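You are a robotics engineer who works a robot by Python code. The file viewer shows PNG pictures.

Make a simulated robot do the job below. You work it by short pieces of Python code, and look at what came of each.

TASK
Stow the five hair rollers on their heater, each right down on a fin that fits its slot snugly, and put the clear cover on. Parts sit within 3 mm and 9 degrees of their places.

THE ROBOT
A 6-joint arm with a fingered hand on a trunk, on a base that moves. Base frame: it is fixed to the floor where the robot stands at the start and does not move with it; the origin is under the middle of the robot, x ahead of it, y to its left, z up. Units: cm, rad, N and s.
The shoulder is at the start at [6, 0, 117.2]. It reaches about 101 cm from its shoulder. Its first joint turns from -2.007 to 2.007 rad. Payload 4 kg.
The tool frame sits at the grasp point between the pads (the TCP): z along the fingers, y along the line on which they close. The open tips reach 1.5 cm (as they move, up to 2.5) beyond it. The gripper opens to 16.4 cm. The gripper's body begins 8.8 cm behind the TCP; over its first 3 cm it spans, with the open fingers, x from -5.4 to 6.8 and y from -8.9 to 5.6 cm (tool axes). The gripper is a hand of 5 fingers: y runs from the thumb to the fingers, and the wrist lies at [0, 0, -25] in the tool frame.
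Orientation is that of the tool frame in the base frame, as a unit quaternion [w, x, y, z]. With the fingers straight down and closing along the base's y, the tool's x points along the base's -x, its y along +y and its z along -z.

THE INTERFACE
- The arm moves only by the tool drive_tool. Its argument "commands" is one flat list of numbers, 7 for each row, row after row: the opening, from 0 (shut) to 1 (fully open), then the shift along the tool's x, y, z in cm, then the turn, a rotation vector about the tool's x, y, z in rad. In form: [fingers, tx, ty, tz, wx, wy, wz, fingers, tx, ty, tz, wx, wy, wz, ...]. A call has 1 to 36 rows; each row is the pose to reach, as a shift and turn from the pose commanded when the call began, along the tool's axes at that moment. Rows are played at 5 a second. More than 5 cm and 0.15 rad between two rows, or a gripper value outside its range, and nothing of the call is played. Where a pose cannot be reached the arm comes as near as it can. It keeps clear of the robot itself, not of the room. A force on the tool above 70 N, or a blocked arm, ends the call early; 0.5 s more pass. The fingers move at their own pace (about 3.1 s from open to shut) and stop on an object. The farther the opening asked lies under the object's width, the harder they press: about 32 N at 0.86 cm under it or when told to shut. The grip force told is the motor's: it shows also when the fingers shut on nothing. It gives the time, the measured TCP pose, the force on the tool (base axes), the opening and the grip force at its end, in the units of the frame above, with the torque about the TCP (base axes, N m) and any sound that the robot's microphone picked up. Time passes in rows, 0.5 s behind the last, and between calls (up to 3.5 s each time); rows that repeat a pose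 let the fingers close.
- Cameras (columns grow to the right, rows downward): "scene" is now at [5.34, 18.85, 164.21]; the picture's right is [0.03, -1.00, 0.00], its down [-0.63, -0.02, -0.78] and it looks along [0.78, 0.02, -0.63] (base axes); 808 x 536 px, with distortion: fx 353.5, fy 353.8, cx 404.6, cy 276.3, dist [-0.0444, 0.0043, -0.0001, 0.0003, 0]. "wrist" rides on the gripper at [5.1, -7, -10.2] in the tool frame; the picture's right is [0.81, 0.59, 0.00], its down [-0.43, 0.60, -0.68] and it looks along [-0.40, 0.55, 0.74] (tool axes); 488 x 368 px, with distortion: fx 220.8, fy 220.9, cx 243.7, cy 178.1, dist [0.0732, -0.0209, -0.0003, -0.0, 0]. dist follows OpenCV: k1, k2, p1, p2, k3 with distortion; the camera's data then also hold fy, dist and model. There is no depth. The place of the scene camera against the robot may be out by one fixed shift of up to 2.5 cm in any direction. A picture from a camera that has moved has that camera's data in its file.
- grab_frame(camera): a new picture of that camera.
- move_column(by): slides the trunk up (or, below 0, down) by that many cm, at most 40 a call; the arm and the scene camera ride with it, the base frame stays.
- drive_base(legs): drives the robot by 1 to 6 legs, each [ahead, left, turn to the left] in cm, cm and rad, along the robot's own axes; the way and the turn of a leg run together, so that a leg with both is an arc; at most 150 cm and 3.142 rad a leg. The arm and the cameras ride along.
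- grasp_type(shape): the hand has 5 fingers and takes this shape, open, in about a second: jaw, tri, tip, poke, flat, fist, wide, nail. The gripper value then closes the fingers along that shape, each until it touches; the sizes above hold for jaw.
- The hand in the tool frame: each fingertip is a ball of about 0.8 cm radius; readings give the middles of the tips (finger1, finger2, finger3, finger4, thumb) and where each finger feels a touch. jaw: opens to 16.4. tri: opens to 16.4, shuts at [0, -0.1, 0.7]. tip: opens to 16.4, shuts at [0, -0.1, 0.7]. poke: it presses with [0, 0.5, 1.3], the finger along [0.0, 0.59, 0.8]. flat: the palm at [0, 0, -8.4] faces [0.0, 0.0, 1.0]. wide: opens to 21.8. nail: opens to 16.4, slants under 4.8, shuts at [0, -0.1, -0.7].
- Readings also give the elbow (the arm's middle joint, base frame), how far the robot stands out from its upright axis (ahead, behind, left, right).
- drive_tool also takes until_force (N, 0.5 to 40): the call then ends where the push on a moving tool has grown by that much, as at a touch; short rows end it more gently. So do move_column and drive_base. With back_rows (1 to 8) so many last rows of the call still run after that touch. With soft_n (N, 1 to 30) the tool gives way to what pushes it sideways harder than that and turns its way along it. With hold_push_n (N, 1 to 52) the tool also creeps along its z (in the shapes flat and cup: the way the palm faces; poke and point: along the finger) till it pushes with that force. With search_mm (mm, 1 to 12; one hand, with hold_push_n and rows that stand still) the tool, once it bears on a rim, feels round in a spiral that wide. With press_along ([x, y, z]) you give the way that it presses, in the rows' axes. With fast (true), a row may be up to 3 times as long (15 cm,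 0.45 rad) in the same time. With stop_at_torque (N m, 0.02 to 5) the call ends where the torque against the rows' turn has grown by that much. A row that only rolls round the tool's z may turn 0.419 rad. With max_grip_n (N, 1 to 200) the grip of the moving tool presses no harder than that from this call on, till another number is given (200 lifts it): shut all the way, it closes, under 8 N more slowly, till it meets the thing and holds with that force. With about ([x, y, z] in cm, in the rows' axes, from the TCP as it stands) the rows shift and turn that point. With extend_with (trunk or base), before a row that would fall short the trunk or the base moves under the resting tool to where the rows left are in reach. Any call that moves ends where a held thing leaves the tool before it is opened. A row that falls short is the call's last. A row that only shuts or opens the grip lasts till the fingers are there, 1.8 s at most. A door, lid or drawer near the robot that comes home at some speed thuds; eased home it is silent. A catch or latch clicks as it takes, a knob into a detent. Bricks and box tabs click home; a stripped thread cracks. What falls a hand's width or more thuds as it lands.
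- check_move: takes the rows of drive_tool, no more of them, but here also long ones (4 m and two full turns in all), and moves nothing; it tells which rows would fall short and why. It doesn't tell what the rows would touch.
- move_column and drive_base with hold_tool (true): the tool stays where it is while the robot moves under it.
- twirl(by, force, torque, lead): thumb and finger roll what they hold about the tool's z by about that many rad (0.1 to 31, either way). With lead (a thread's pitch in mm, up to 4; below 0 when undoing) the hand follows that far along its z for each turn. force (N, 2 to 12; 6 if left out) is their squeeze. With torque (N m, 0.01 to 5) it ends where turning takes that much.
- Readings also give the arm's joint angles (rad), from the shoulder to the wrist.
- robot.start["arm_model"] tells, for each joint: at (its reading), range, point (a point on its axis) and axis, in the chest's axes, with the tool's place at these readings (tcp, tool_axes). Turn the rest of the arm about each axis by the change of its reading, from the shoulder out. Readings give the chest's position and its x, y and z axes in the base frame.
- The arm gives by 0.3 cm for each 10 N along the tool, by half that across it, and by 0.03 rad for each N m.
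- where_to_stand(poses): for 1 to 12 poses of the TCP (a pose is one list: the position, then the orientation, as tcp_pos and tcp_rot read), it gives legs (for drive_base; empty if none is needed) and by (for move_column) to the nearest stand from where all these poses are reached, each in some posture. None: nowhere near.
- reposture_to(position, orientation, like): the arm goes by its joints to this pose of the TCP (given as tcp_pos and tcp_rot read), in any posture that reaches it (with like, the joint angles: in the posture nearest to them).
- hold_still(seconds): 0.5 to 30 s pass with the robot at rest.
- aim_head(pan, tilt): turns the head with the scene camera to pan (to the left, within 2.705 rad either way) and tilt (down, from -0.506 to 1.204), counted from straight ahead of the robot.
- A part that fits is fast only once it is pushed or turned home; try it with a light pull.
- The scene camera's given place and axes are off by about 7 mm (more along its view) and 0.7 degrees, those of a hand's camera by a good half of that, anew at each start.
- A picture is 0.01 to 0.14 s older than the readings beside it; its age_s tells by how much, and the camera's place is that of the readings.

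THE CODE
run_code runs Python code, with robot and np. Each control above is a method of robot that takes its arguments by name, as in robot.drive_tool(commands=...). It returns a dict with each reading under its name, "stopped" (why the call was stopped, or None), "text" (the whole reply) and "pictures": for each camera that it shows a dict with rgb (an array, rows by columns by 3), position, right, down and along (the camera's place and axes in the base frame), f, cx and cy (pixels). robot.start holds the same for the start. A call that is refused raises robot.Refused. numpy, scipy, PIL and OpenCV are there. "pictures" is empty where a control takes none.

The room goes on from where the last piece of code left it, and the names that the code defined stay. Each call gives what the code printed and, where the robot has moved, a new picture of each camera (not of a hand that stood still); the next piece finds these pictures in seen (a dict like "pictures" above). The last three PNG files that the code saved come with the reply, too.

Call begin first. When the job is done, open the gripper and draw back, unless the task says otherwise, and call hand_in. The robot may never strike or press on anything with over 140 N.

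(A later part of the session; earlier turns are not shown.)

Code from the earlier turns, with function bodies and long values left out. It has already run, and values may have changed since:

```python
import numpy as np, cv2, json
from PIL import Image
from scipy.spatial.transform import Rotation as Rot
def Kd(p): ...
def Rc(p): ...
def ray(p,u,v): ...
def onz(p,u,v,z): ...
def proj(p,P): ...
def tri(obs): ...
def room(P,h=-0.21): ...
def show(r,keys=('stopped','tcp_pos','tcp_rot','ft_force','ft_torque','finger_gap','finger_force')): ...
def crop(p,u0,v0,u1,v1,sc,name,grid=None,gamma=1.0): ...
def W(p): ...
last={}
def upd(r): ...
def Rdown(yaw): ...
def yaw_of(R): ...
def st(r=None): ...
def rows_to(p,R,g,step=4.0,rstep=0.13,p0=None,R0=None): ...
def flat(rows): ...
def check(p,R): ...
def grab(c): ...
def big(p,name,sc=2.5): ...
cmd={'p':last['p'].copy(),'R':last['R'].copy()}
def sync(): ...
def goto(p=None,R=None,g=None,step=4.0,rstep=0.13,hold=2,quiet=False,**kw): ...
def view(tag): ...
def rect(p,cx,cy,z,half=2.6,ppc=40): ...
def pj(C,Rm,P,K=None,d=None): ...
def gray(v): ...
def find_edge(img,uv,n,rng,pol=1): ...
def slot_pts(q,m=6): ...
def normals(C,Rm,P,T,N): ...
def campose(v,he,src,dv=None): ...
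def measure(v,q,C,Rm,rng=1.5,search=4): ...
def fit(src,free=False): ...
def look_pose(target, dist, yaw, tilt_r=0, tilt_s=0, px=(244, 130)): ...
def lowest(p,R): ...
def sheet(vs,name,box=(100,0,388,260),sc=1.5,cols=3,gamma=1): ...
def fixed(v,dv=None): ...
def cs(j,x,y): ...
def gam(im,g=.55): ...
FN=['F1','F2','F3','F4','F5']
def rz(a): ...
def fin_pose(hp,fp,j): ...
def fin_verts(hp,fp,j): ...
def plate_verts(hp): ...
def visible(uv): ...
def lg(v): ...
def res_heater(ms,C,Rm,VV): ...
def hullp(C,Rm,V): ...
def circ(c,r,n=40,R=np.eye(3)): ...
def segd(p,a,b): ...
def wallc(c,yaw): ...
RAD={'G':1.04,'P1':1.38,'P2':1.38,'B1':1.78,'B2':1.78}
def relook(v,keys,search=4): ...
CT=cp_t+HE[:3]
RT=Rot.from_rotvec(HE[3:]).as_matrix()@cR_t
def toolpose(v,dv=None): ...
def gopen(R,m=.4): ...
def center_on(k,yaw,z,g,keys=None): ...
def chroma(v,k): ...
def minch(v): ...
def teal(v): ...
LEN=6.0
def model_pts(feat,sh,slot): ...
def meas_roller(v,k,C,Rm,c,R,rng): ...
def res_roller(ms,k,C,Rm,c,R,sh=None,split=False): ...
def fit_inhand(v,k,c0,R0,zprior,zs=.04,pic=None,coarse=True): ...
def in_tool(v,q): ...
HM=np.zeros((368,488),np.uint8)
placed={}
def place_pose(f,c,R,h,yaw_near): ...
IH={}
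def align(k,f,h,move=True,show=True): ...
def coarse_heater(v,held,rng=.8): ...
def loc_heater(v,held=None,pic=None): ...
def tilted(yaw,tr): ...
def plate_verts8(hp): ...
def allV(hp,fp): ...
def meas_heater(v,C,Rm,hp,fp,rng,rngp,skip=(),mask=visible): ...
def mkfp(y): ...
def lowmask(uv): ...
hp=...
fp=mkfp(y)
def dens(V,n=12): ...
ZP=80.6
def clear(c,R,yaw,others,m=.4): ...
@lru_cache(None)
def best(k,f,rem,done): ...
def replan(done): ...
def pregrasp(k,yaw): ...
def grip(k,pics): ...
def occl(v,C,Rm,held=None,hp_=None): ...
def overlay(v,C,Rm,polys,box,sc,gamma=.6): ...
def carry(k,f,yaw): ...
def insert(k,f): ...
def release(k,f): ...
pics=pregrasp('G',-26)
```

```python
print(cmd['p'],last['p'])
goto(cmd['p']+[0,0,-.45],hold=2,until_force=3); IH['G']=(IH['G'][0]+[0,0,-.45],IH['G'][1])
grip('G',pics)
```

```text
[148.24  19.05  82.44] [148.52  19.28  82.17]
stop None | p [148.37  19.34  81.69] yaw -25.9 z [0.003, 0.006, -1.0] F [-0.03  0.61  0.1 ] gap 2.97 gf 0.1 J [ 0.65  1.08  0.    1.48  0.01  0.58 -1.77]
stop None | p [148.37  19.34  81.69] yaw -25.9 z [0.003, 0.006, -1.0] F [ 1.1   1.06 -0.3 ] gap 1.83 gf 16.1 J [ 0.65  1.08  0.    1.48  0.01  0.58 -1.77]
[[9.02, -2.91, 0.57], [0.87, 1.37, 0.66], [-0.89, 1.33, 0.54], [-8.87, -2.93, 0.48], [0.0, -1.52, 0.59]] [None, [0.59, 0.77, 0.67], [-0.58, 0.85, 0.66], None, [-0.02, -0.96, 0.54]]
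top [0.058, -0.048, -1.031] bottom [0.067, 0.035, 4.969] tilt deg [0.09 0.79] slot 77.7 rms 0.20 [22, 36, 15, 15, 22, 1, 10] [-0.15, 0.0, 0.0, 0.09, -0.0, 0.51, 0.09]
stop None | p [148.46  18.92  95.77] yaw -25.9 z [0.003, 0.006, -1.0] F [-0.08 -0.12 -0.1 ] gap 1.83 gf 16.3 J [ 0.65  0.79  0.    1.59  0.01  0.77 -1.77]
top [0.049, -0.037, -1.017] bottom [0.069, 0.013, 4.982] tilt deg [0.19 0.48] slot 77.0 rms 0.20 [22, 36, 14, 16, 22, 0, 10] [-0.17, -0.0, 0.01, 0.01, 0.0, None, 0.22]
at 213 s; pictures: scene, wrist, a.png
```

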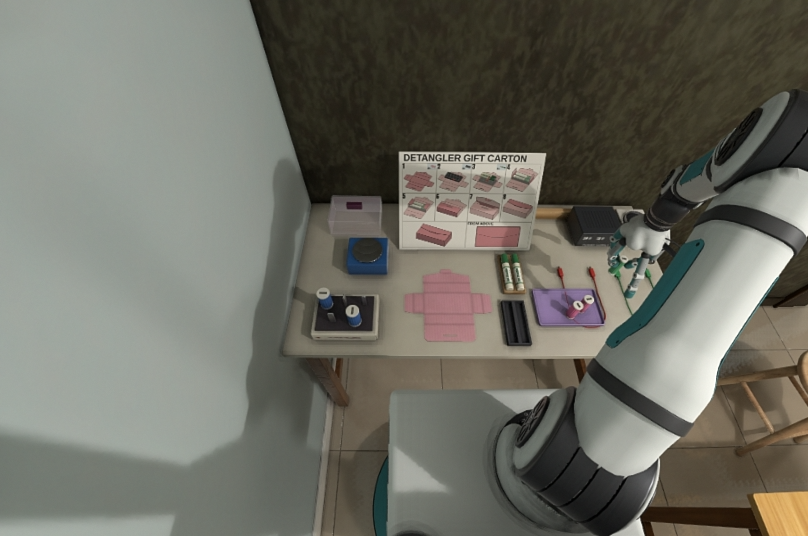

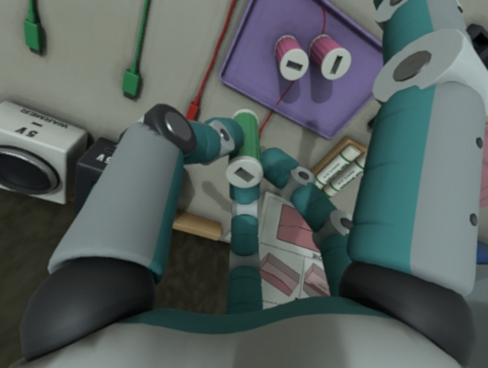

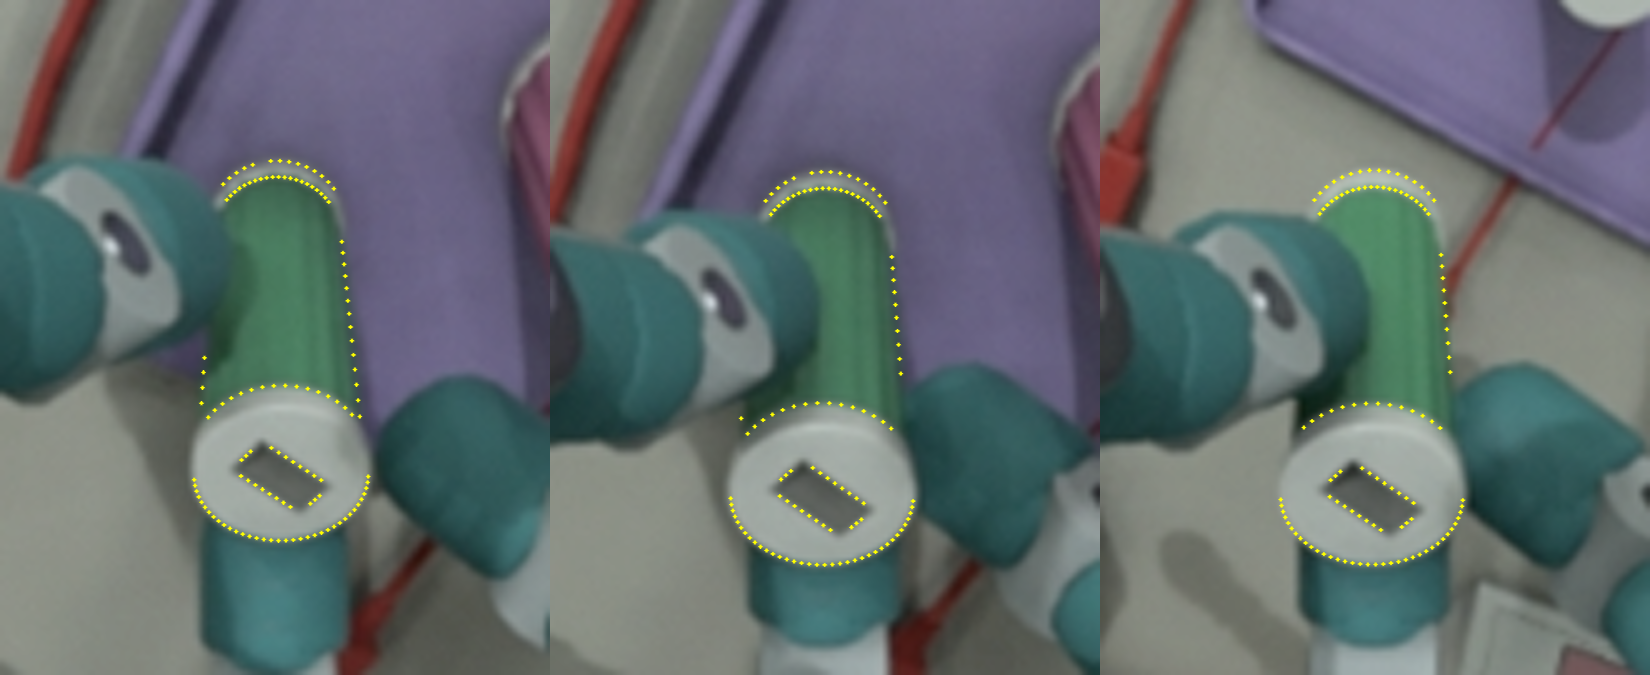

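```python
carry('G','F3',-14)
align('G','F3',.4,move=False)
```

```text
[144.46  84.74  92.58] -13.339827490682563
stop None | p [144.31  84.99  92.47] yaw -13.1 z [0.002, -0.008, -1.0] F [-0.29 -0.57 -0.6 ] gap 1.77 gf 15.6 J [-0.62  0.73  0.    1.82 -0.01  0.6  -0.71]
top [0.049, -0.03, -1.038] bottom [-0.004, -0.042, 4.962] tilt deg [-0.5  -0.11] slot 78.3 rms 0.19 [22, 28, 12, 16, 21, 0, 10] [-0.1, -0.0, 0.01, -0.0, -0.01, None, 0.2]
coarse [-0.05  0.05]
heater dv [-0.043, 0.035, -0.07, -0.002, 0.003, 0.056] sd [0.014, 0.012, 0.022] rms 0.12 edges [(0, 9), (1, 18), (6, 25), (3, 5)] fin pts 51
bottom - fin tip [0.074, 0.159, 2.43] tilt [-0.6   0.61] twist -1.18 | true-cmd [ 0.01  0.22 -0.09]
at 221 s; pictures: scene, wrist, a.png
```

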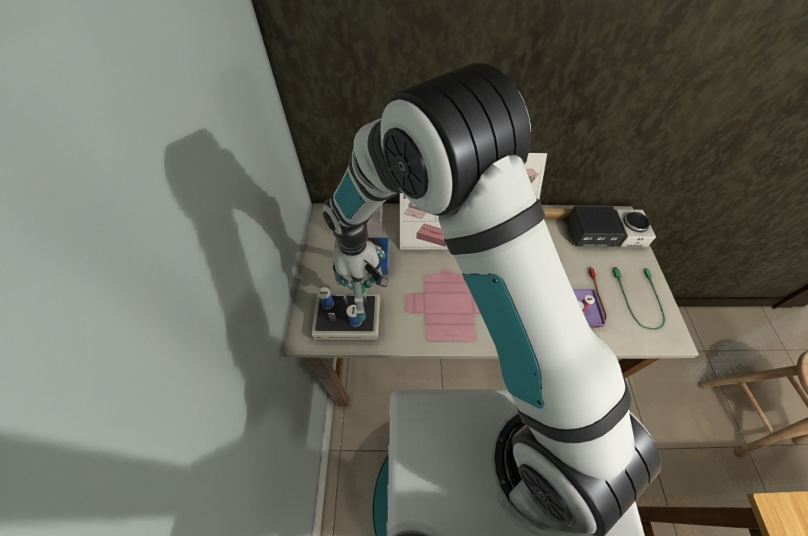

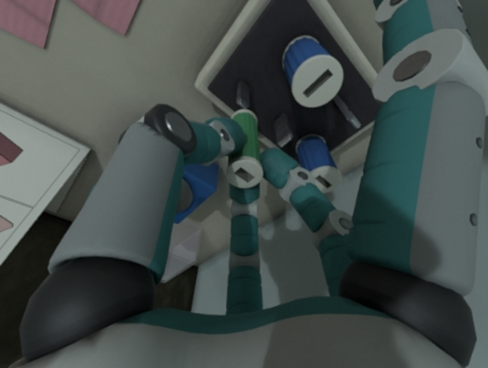

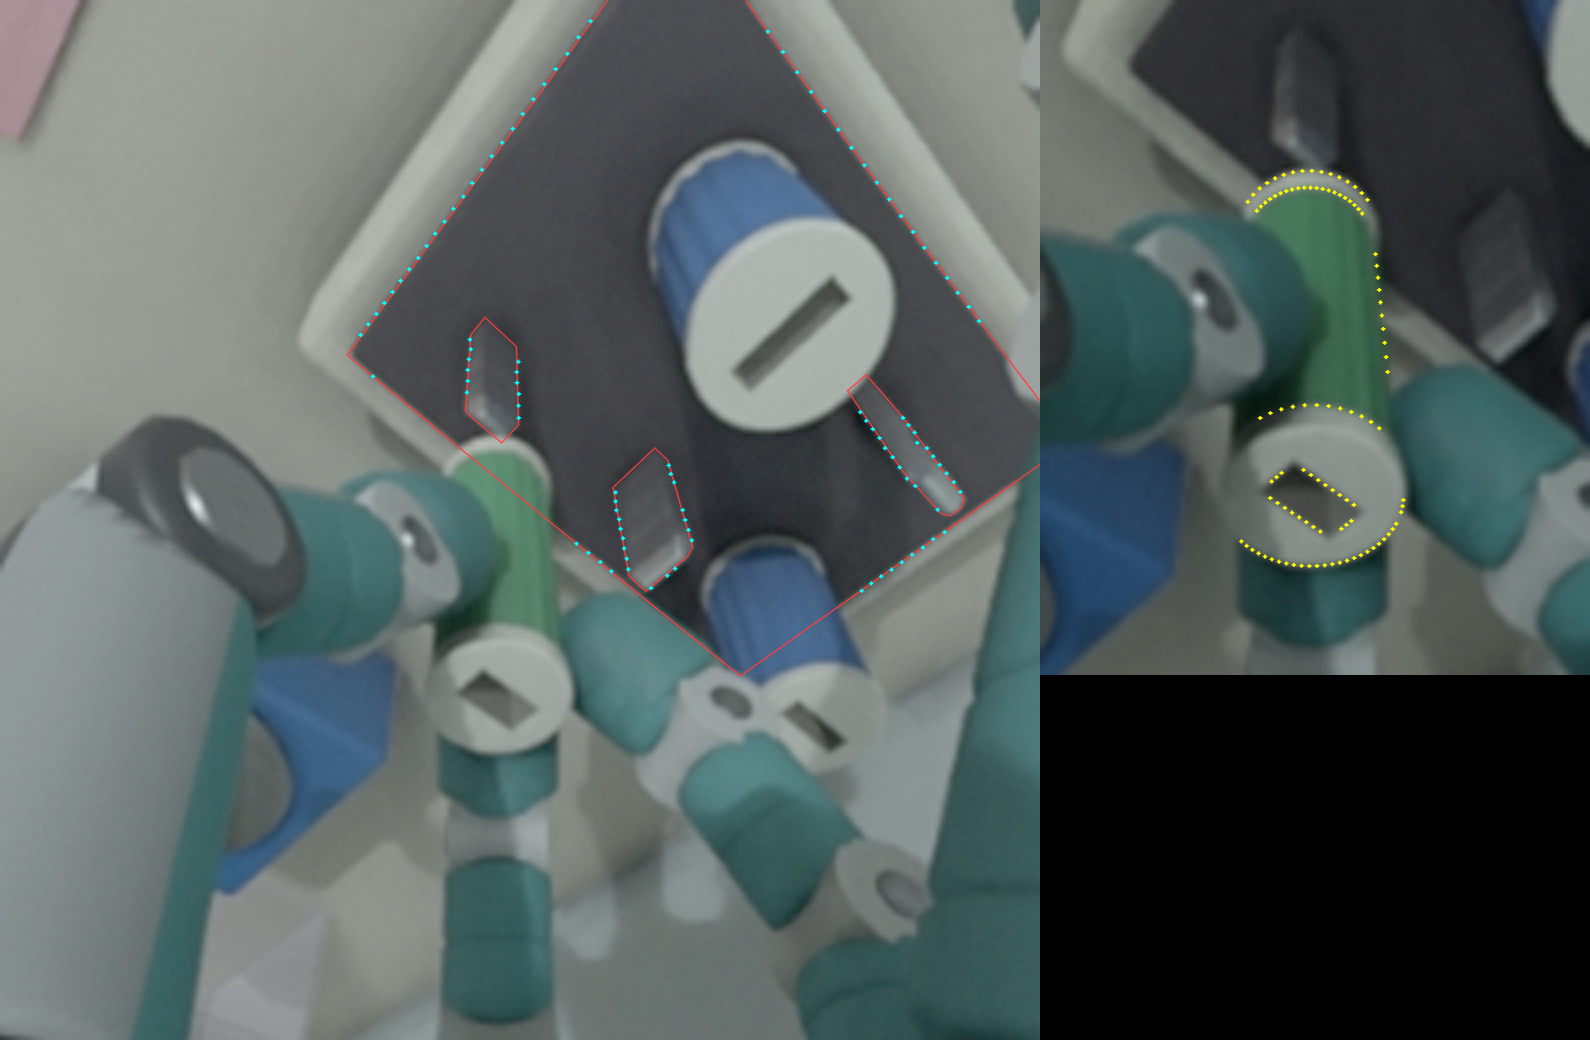

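```python
z=insert('G','F3')
```

```text
top [0.053, -0.031, -1.042] bottom [0.001, -0.04, 4.958] tilt deg [-0.49 -0.08] slot 78.4 rms 0.20 [22, 28, 10, 16, 21, 0, 10] [-0.11, -0.01, -0.0, 0.0, -0.0, None, -0.05]
coarse [-0.05  0.05]
heater dv [-0.044, 0.036, -0.078, -0.003, 0.005, 0.051] sd [0.014, 0.012, 0.022] rms 0.14 edges [(0, 9), (1, 18), (6, 25), (3, 5)] fin pts 52
bottom - fin tip [0.068, 0.163, 2.426] tilt [-0.6   0.58] twist -1.20 | true-cmd [ 0.01  0.22 -0.1 ]
stop None | p [144.28  84.74  90.71] yaw -12.0 z [-0.008, -0.002, -1.0] F [ 0.07 -0.8   0.  ] gap 1.77 gf 16.2 J [-0.61  0.77  0.    1.81  0.01  0.57 -0.76]
top [0.054, -0.037, -1.045] bottom [0.003, -0.041, 4.955] tilt deg [-0.48 -0.04] slot 78.3 rms 0.19 [22, 29, 12, 16, 21, 0, 10] [-0.11, -0.0, -0.0, 0.09, -0.09, None, 0.02]
coarse [0.05 0.1 ]
heater dv [0.04, 0.057, -0.111, -0.017, 0.004, -0.038] sd [0.012, 0.011, 0.029] rms 0.15 edges [(0, 6), (1, 18), (6, 27), (3, 1)] fin pts 30
bottom - fin tip [-0.049, -0.104, 0.611] tilt [0.13 0.15] twist -0.06 | true-cmd [-0.03  0.13 -0.09]
stop None | p [144.39  84.76  90.63] yaw -12.0 z [-0.008, -0.002, -1.0] F [-0.61 -0.03  0.  ] gap 1.77 gf 15.8 J [-0.61  0.77  0.    1.8   0.01  0.57 -0.76]
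top [0.062, -0.043, -1.051] bottom [0.005, -0.046, 4.949] tilt deg [-0.54 -0.02] slot 78.4 rms 0.16 [22, 29, 13, 16, 21, 0, 10] [-0.11, 0.0, 0.1, 0.0, 0.0, None, -0.05]
coarse [-0.15  0.  ]
heater dv [-0.117, -0.034, -0.028, -0.008, 0.005, 0.013] sd [0.013, 0.011, 0.026] rms 0.13 edges [(0, 6), (1, 17), (6, 26), (3, 1)] fin pts 34
bottom - fin tip [0.035, -0.007, 0.627] tilt [-0.    0.25] twist -0.16 | true-cmd [ 0.    0.14 -0.08]
stop None | p [144.49  84.72  89.14] yaw -12.0 z [-0.012, 0.004, -1.0] F [-0.1  -0.02  0.3 ] gap 1.77 gf 16.0 J [-0.61  0.81  0.    1.79  0.02  0.55 -0.77]
mean F [-0.6, -0.06, -0.36]
top [-0.016, -0.012, -1.027] bottom [0.199, -0.083, 4.969] tilt deg [ 2.05 -0.68] slot 78.3 rms 0.16 [22, 28, 11, 16, 22, 0, 9] [-0.15, -0.0, 0.09, 0.0, 0.0, None, -0.01]
coarse [0.   0.15]
heater dv [0.002, 0.074, -0.027, -0.001, -0.004, -0.016] sd [0.012, 0.01, 0.035] rms 0.09 edges [(0, 2), (1, 14), (6, 25)] fin pts 13
bottom - fin tip [-0.045, -0.004, -0.971] tilt [ 2.84 -0.03] twist 0.04 | true-cmd [ 0.14  0.11 -0.04]
bottom pushed by [-0.2   0.   -0.02]
stop None | p [144.22  84.79  88.89] yaw -12.0 z [-0.012, 0.004, -1.0] F [ 0.   0.  -0.6] gap 1.76 gf 16.3 J [-0.61  0.81  0.    1.8   0.02  0.54 -0.77]
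stop None | p [144.25  84.85  87.24] yaw -12.0 z [-0.012, 0.004, -1.0] F [-0.76 -0.27 -0.6 ] gap 1.77 gf 15.8 J [-0.61  0.84  0.    1.78  0.02  0.52 -0.77]
mean F [0.08, -0.36, -0.28]
top [0.053, -0.025, -1.043] bottom [-0.011, -0.07, 4.956] tilt deg [-0.61 -0.43] slot 78.3 rms 0.18 [22, 29, 11, 16, 21, 0, 10] [-0.11, 0.01, 0.02, -0.01, 0.09, None, -0.12]
coarse [0.   0.05]
heater dv [-0.031, -0.021, -0.0, 0.0, 0.001, 0.037] sd [0.011, 0.014, 0.06] rms 0.06 edges [(1, 14), (6, 23)] fin pts 0
bottom - fin tip [-0.109, 0.001, -2.776] tilt [0.11 0.19] twist 0.04 | true-cmd [ 0.06  0.13 -0.22]
bottom pushed by [ 0.01 -0.03 -0.01]
stop stopped in row 12: the force on the tool changed by as much as was asked; the commanded pose now lies on the row's line, as far along as the tool got | p [144.17  84.71  85.81] yaw -12.0 z [-0.01, 0.002, -1.0] F [ 0.29 -0.86  3.7 ] gap 1.81 gf 15.5 J [-0.61  0.88  0.    1.77  0.02  0.5  -0.77]
mean F None
top [0.039, -0.017, -1.063] bottom [0.001, -0.086, 4.936] tilt deg [-0.36 -0.66] slot 78.5 rms 0.19 [22, 29, 11, 16, 21, 0, 10] [-0.18, 0.01, 0.02, -0.15, 0.1, None, -0.0]
coarse [0.05 0.05]
heater dv [0.027, -0.05, -0.001, 0.0, 0.001, -0.01] sd [0.011, 0.015, 0.06] rms 0.06 edges [(1, 11), (6, 21)] fin pts 0
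bottom - fin tip [-0.032, -0.016, -4.212] tilt [0.39 0.31] twist -0.18 | true-cmd [0.27 0.05 0.01]
at 233 s; pictures: scene, wrist, a.png
```

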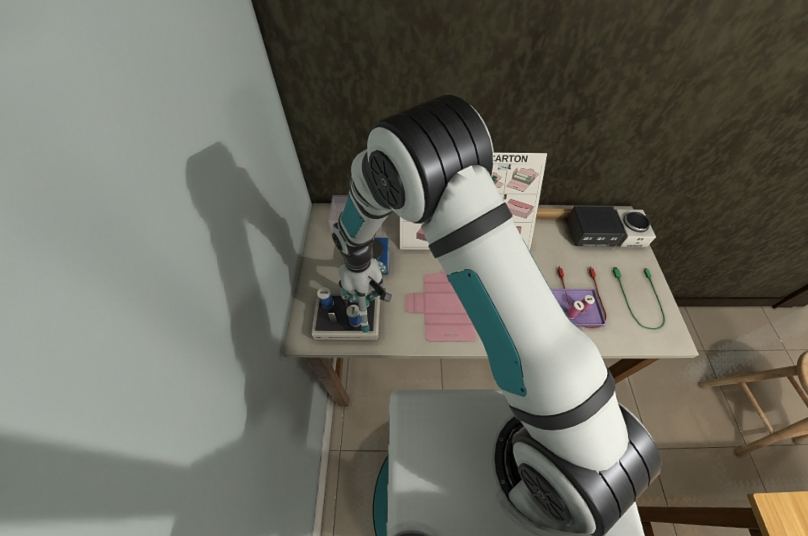

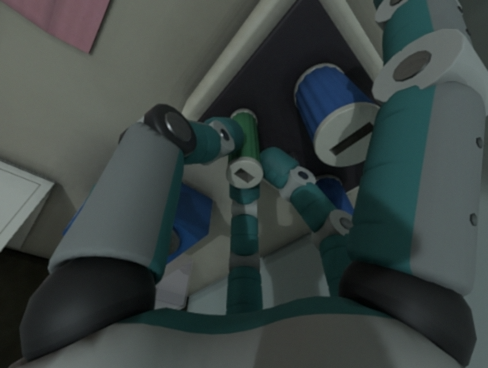

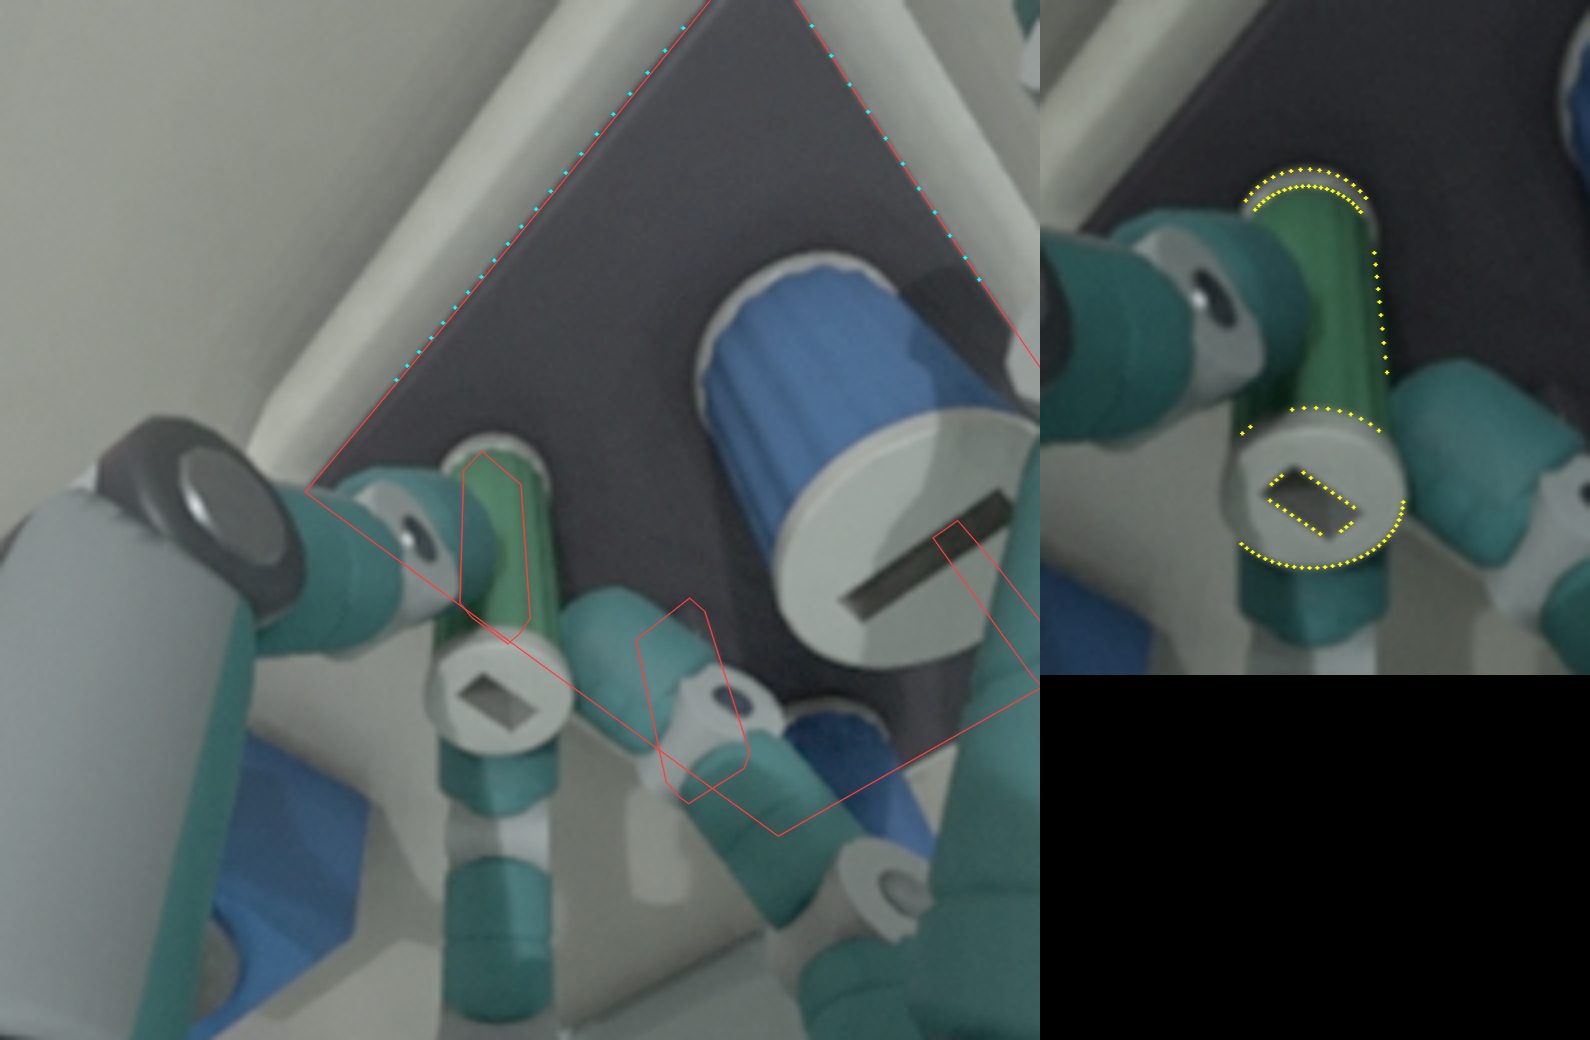

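```python
release('G','F3')
_goto=goto
def goto(*a,**kw):
    r=_goto(*a,**kw)
    if not r['stopped'] and np.linalg.norm(last['F'])<2 and np.linalg.norm(last['p']-cmd['p'])<.8:
        cmd['p']=cmd['p']+.25*(last['p']-cmd['p'])
        w=Rot.from_matrix(last['R']@cmd['R'].T).as_rotvec()
        if np.linalg.norm(w)<.02: cmd['R']=Rot.from_rotvec(.25*w).as_matrix()@cmd['R']
    return r
goto([144,40,97],Rdown(-41),quiet=True)
pics=pregrasp('P1',-41); Image.fromarray(pics[0]).save('a.png')
```

```text
press [-1.34, -1.15, 7.25] [144.19  84.72  85.76]
top [0.048, -0.017, -1.112] bottom [0.008, -0.096, 4.887] tilt deg [-0.38 -0.76] slot 78.4 rms 0.23 [22, 29, 14, 16, 20, 0, 10] [-0.19, 0.0, 0.01, -0.1, 0.05, None, 0.01]
top z 86.78726178714004
stop None | p [144.15  84.71  85.81] yaw -12.0 z [-0.012, 0.004, -1.0] F [ 0.14 -0.17 -0.5 ] gap 2.95 gf 0.0 J [-0.61  0.88  0.    1.77  0.03  0.49 -0.77]
stop None | p [144.24  84.71  88.64] yaw -12.0 z [-0.01, 0.004, -1.0] F [0.2  0.04 0.1 ] gap 2.95 gf 0.1 J [-0.61  0.81  0.    1.8   0.02  0.54 -0.77]
stop None | p [144.13  84.86  95.81] yaw -12.0 z [-0.012, 0.004, -1.0] F [ 0.02 -0.1   0.3 ] gap 2.95 gf 0.1 J [-0.61  0.66  0.    1.84  0.02  0.65 -0.76]
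stop None | p [143.12  26.12  84.49] yaw -40.8 z [-0.0, 0.006, -1.0] F [-0.71  0.46  0.8 ] gap 3.48 gf 0.1 J [ 0.6   0.88  0.    1.83  0.01  0.43 -1.47]
P1 d [-0.13 -0.1 ] da 0.5 rms 0.40 16
stop None | p [143.07  25.84  81.95] yaw -40.8 z [-0.0, 0.006, -1.0] F [ 0.55 -0.19 -0.2 ] gap 3.48 gf 0.0 J [ 0.61  0.94  0.    1.8   0.01  0.41 -1.48]
top [0.205, 0.16, -0.534] bottom [0.177, 0.101, 5.465] tilt deg [-0.27 -0.57] slot 120.8 rms 0.28 [21, 36, 16, 11, 21, 6, 13] [-0.08, -0.0, -0.01, 0.55, -0.09, 0.5, -0.08]
stop None | p [142.87  26.11  82.04] yaw -40.8 z [-0.0, 0.006, -1.0] F [-0.57  0.29 -0.4 ] gap 3.48 gf 0.1 J [ 0.61  0.94  0.    1.8   0.01  0.4  -1.48]
at 251 s; pictures: scene, wrist, b.png, a.png
```

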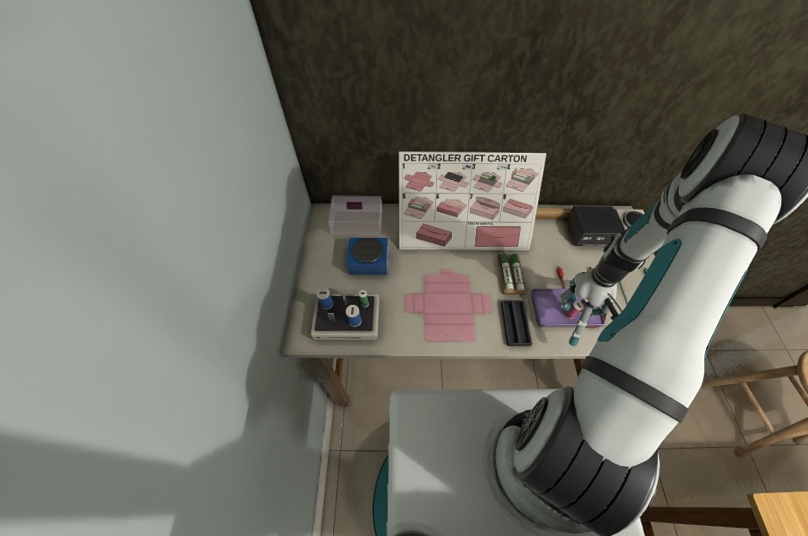

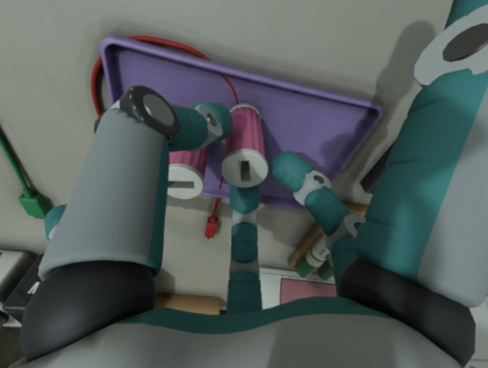

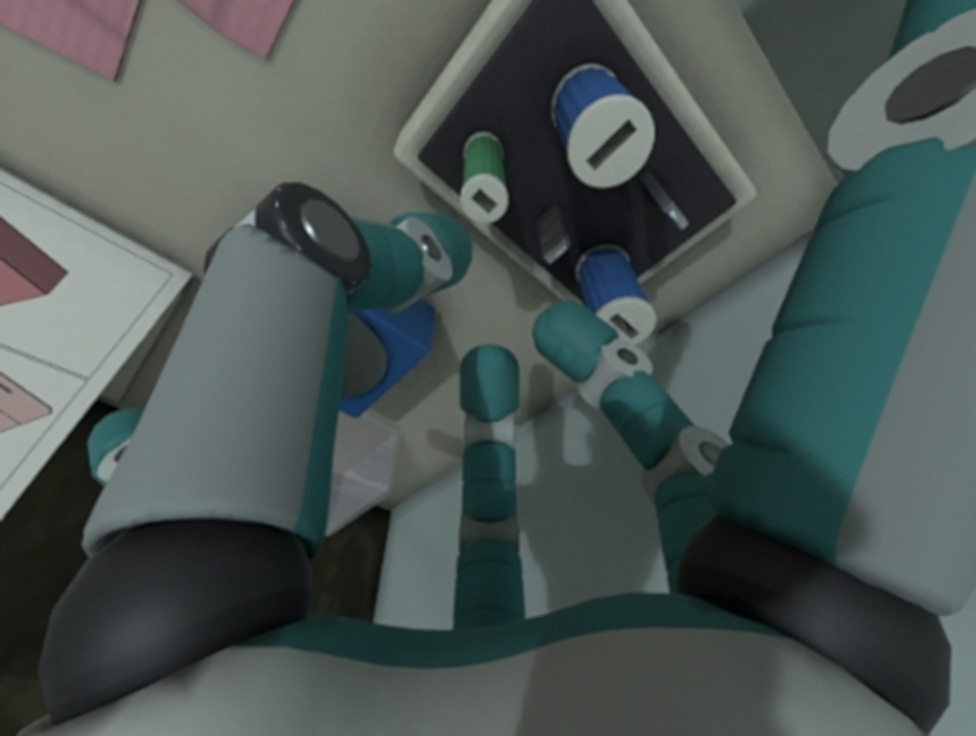

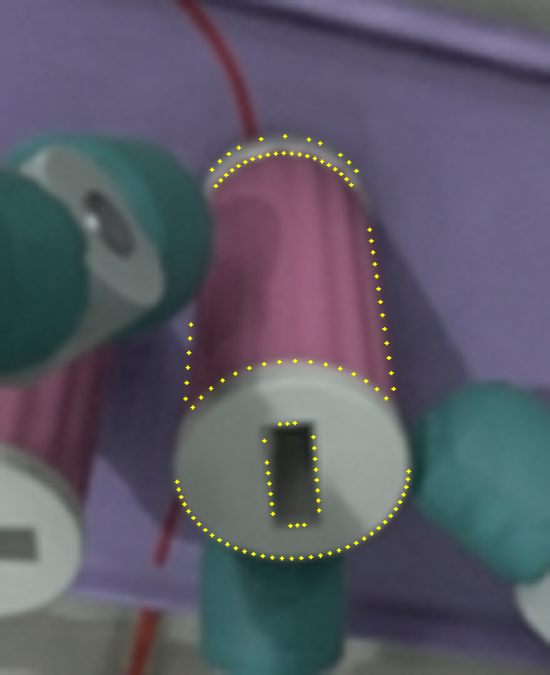

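```python
goto(cmd['p']+[0,0,-.3],hold=2,until_force=3); IH['P1']=(IH['P1'][0]+[0,0,-.3],IH['P1'][1])
grip('P1',pics); Image.fromarray(np.hstack(pics)).save('b.png')
assert 2.0<last['r']['finger_gap']<3.0
carry('P1','F2',30)
align('P1','F2',.4,move=False)
```

```text
stop None | p [142.82  25.9   81.68] yaw -40.8 z [-0.0, 0.006, -1.0] F [-0.13  0.59  0.3 ] gap 3.48 gf 0.1 J [ 0.61  0.95  0.    1.8   0.01  0.4  -1.48]
stop None | p [142.82  25.91  81.67] yaw -40.8 z [-0.0, 0.006, -1.0] F [ 0.44 -0.62  0.  ] gap 2.22 gf 15.9 J [ 0.61  0.95  0.    1.8   0.01  0.4  -1.48]
[[9.43, -2.99, 0.33], [1.19, 1.62, 0.57], [-1.03, 1.62, 0.6], [-10.01, -3.32, 0.02], [0.0, -1.73, 0.63]] [None, [0.86, 1.22, 0.62], [-0.84, 1.1, 0.62], None, [-0.02, -1.17, 0.6]]
top [0.067, 0.126, -0.987] bottom [0.037, 0.082, 5.013] tilt deg [-0.28 -0.42] slot 117.7 rms 0.28 [22, 33, 12, 13, 21, 3, 13] [-0.17, -0.01, 0.03, 0.51, -0.09, -0.38, -0.01]
stop None | p [142.94  25.99  95.68] yaw -40.8 z [0.003, 0.003, -1.0] F [-0.79  0.34 -0.3 ] gap 2.22 gf 15.9 J [ 0.6   0.62  0.    1.91  0.01  0.61 -1.47]
top [0.054, 0.143, -0.976] bottom [0.052, 0.052, 5.023] tilt deg [-0.02 -0.86] slot 118.1 rms 0.25 [21, 22, 11, 16, 21, 0, 12] [-0.15, -0.0, -0.01, 0.06, 0.01, None, 0.3]
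[139.32  93.04  92.61] 27.766948893883708
stop None | p [139.33  93.13  92.57] yaw 27.5 z [-0.005, 0.009, -1.0] F [ 0.51  0.01 -1.2 ] gap 2.21 gf 16.0 J [-0.79  0.75  0.    1.77  0.02  0.62 -1.28]
top [0.011, 0.106, -1.003] bottom [0.089, 0.035, 4.996] tilt deg [ 0.74 -0.68] slot 120.0 rms 0.21 [22, 27, 16, 16, 21, 2, 13] [-0.13, -0.0, -0.09, 0.01, -0.09, 0.05, 0.19]
coarse [ 0.  -0.1]
heater dv [0.015, -0.036, -0.038, -0.005, -0.026, 0.064] sd [0.015, 0.016, 0.026] rms 0.12 edges [(0, 1), (1, 21), (3, 7)] fin pts 34
bottom - fin tip [0.165, 0.049, 2.479] tilt [0.76 0.36] twist -2.10 | true-cmd [ 0.19  0.07 -0.04]
at 266 s; pictures: scene, wrist, b.png, a.png
```

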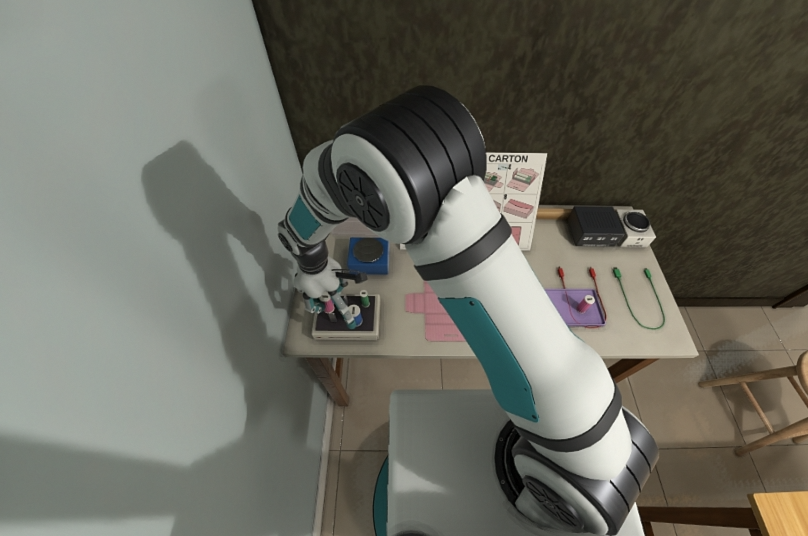

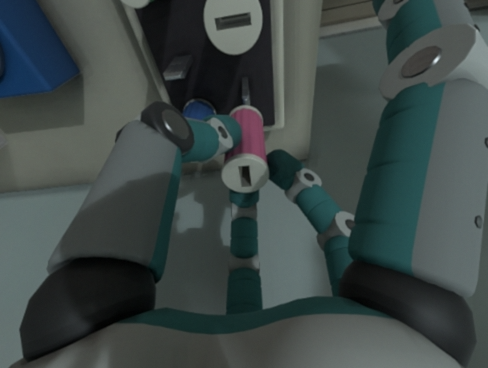

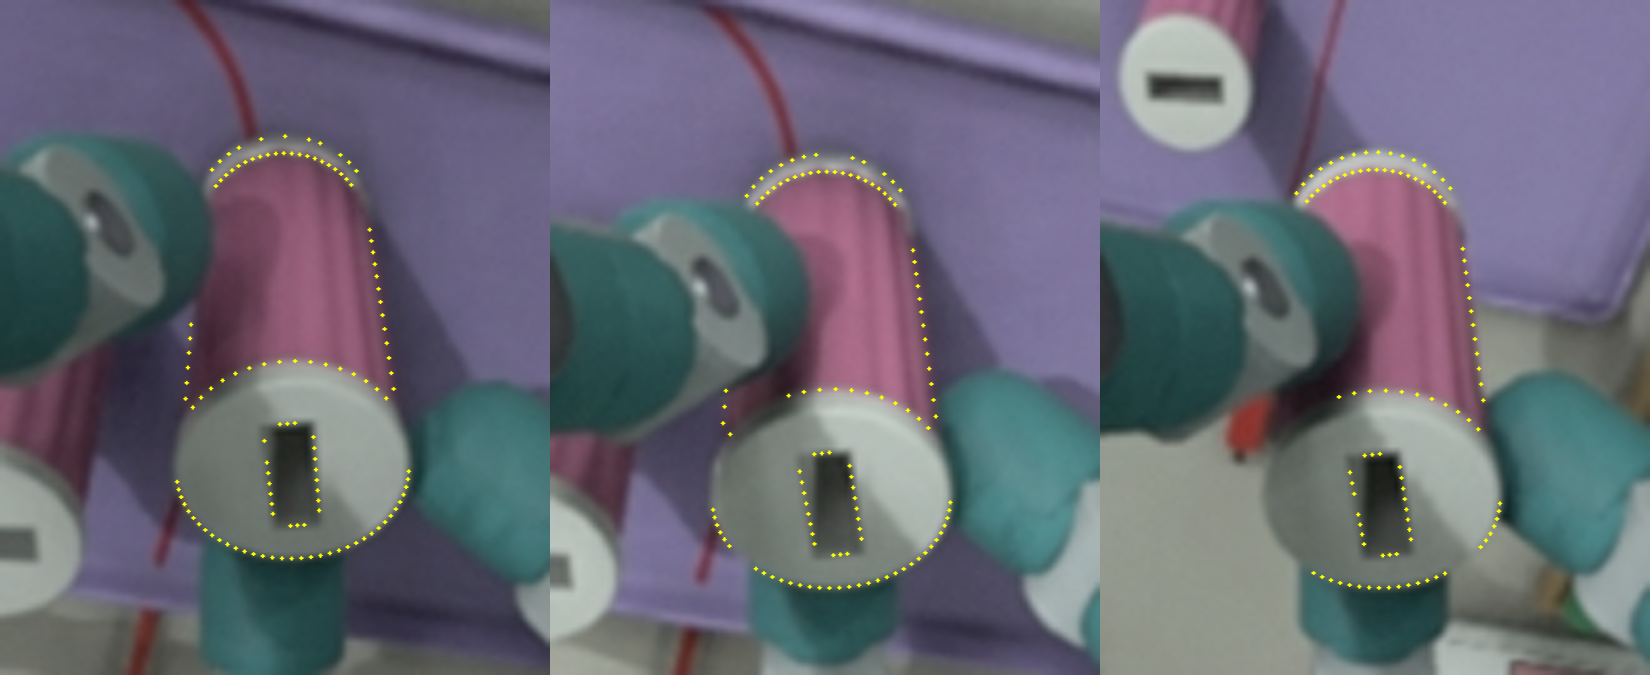

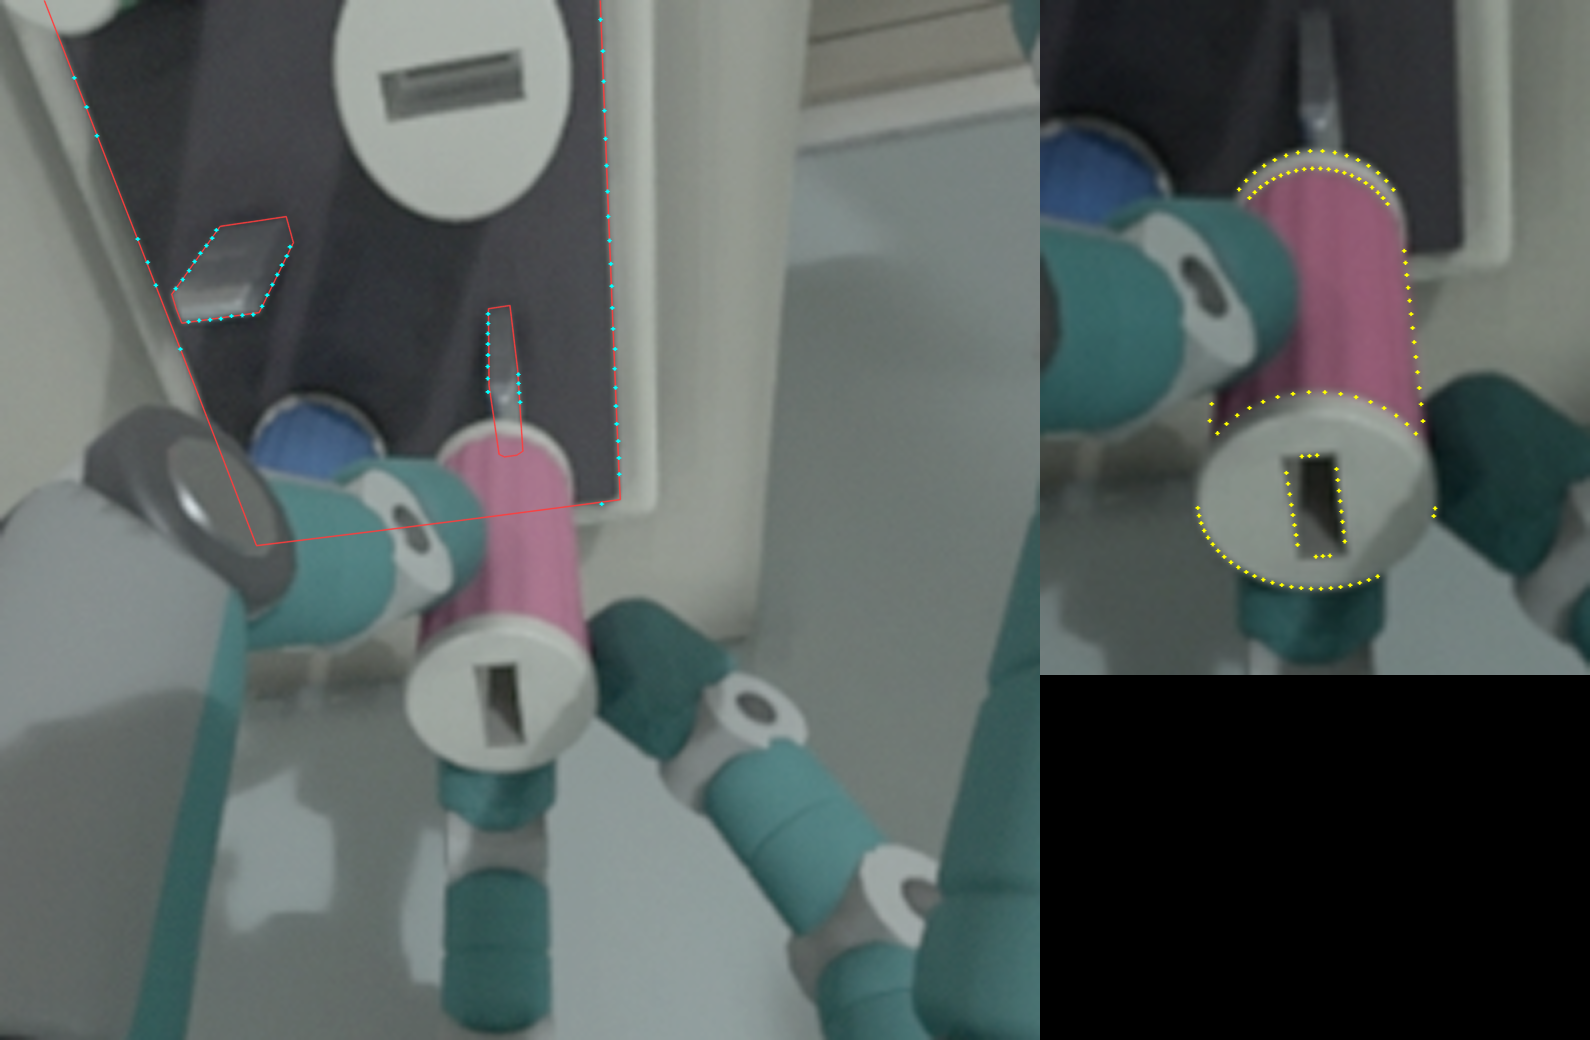

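```python
z=insert('P1','F2')
```

```text
top [0.007, 0.111, -0.996] bottom [0.09, 0.038, 5.003] tilt deg [ 0.79 -0.7 ] slot 119.6 rms 0.20 [22, 27, 16, 16, 21, 2, 13] [-0.16, -0.0, -0.0, 0.0, -0.1, 0.06, 0.1]
coarse [ 0.  -0.1]
heater dv [0.015, -0.035, -0.036, -0.009, -0.027, 0.056] sd [0.015, 0.016, 0.026] rms 0.11 edges [(0, 1), (1, 21), (3, 6)] fin pts 34
bottom - fin tip [0.163, 0.053, 2.474] tilt [0.8 0.4] twist -1.73 | true-cmd [ 0.19  0.07 -0.03]
stop None | p [139.35  93.    90.7 ] yaw 29.4 z [0.003, 0.014, -1.0] F [-0.85 -0.8  -1.  ] gap 2.21 gf 16.0 J [-0.79  0.79  0.    1.77  0.01  0.57 -1.3 ]
top [0.014, 0.103, -1.008] bottom [0.099, 0.042, 4.991] tilt deg [ 0.81 -0.58] slot 119.4 rms 0.23 [22, 27, 16, 16, 21, 2, 13] [-0.11, 0.0, -0.05, 0.01, -0.09, 0.26, 0.2]
coarse [-0.05  0.05]
heater dv [-0.053, 0.075, 0.009, -0.004, 0.005, 0.124] sd [0.012, 0.014, 0.025] rms 0.14 edges [(0, 1), (1, 21), (3, 2)] fin pts 35
bottom - fin tip [0.085, -0.001, 0.606] tilt [0.18 0.11] twist 0.46 | true-cmd [ 0.23  0.09 -0.03]
stop None | p [139.17  93.05  90.69] yaw 29.4 z [0.003, 0.014, -1.0] F [ 0.3  -0.45  0.2 ] gap 2.21 gf 16.0 J [-0.79  0.78  0.    1.77  0.01  0.57 -1.3 ]
top [0.013, 0.102, -1.011] bottom [0.1, 0.042, 4.988] tilt deg [ 0.83 -0.58] slot 119.3 rms 0.19 [22, 27, 15, 16, 21, 2, 13] [-0.15, 0.02, -0.01, -0.0, -0.1, -0.21, 0.1]
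coarse [-0.1   0.75]
heater dv [-0.103, 0.142, 0.038, 0.007, 0.003, 0.179] sd [0.012, 0.014, 0.024] rms 0.12 edges [(0, 1), (1, 21), (3, 3)] fin pts 35
bottom - fin tip [-0.038, -0.009, 0.671] tilt [0.23 0.15] twist 0.66 | true-cmd [0.17 0.06 0.04]
stop None | p [139.17  92.95  89.01] yaw 29.4 z [0.004, 0.012, -1.0] F [ 0.6  -1.82 -0.5 ] gap 2.26 gf 16.3 J [-0.79  0.82  0.    1.76  0.01  0.55 -1.3 ]
mean F [-0.02, -0.65, -0.01]
top [0.022, 0.086, -1.033] bottom [0.104, 0.018, 4.966] tilt deg [ 0.79 -0.65] slot 119.1 rms 0.22 [22, 27, 15, 16, 21, 1, 13] [-0.12, -0.0, -0.08, 0.0, 0.0, -0.08, 0.09]
coarse [-0.05 -0.05]
heater dv [-0.059, -0.011, 0.009, -0.007, -0.006, 0.096] sd [0.011, 0.015, 0.028] rms 0.12 edges [(0, 1), (1, 22), (3, 3)] fin pts 21
bottom - fin tip [-0.08, -0.053, -1.006] tilt [0.14 0.2 ] twist 0.67 | true-cmd [0.1  0.06 0.02]
bottom pushed by [ 0.01 -0.02  0.02]
stop None | p [139.22  92.91  87.53] yaw 29.4 z [0.003, 0.014, -1.0] F [ 0.25 -0.66 -0.8 ] gap 2.26 gf 16.2 J [-0.79  0.85  0.    1.75  0.01  0.52 -1.3 ]
mean F [0.12, -0.43, -0.21]
top [0.018, 0.081, -1.028] bottom [0.106, 0.054, 4.971] tilt deg [ 0.84 -0.25] slot 119.1 rms 0.22 [22, 27, 14, 15, 20, 2, 13] [-0.12, 0.02, -0.1, 0.0, -0.09, 0.61, 0.1]
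coarse [-0.1  0.8]
heater dv [-0.081, 0.047, -0.014, 0.002, 0.001, 0.165] sd [0.01, 0.016, 0.035] rms 0.10 edges [(1, 22), (3, 1)] fin pts 12
bottom - fin tip [-0.08, -0.041, -2.526] tilt [ 0.38 -0.11] twist 0.82 | true-cmd [0.09 0.06 0.08]
bottom pushed by [-0.01  0.01  0.02]
stop stopped in row 12: the force on the tool changed by as much as was asked; the commanded pose now lies on the row's line, as far along as the tool got | p [139.13  93.03  85.73] yaw 29.4 z [0.004, 0.012, -1.0] F [ 0.24 -0.15  1.3 ] gap 2.32 gf 15.8 J [-0.79  0.9   0.    1.73  0.02  0.5  -1.3 ]
mean F None
top [0.009, 0.099, -1.06] bottom [0.124, 0.024, 4.939] tilt deg [ 1.1  -0.72] slot 118.7 rms 0.21 [22, 27, 16, 16, 20, 2, 13] [-0.11, 0.01, -0.02, -0.04, 0.06, -0.34, -0.02]
coarse [ 0.   -0.35]
heater dv [0.021, 0.036, -0.021, -0.0, 0.0, 0.058] sd [0.01, 0.025, 0.039] rms 0.12 edges [(0, 1), (1, 17)] fin pts 3
bottom - fin tip [0.007, -0.023, -4.358] tilt [0.33 0.55] twist 1.12 | true-cmd [ 0.19  0.06 -0.06]
at 277 s; pictures: scene, wrist, a.png
```

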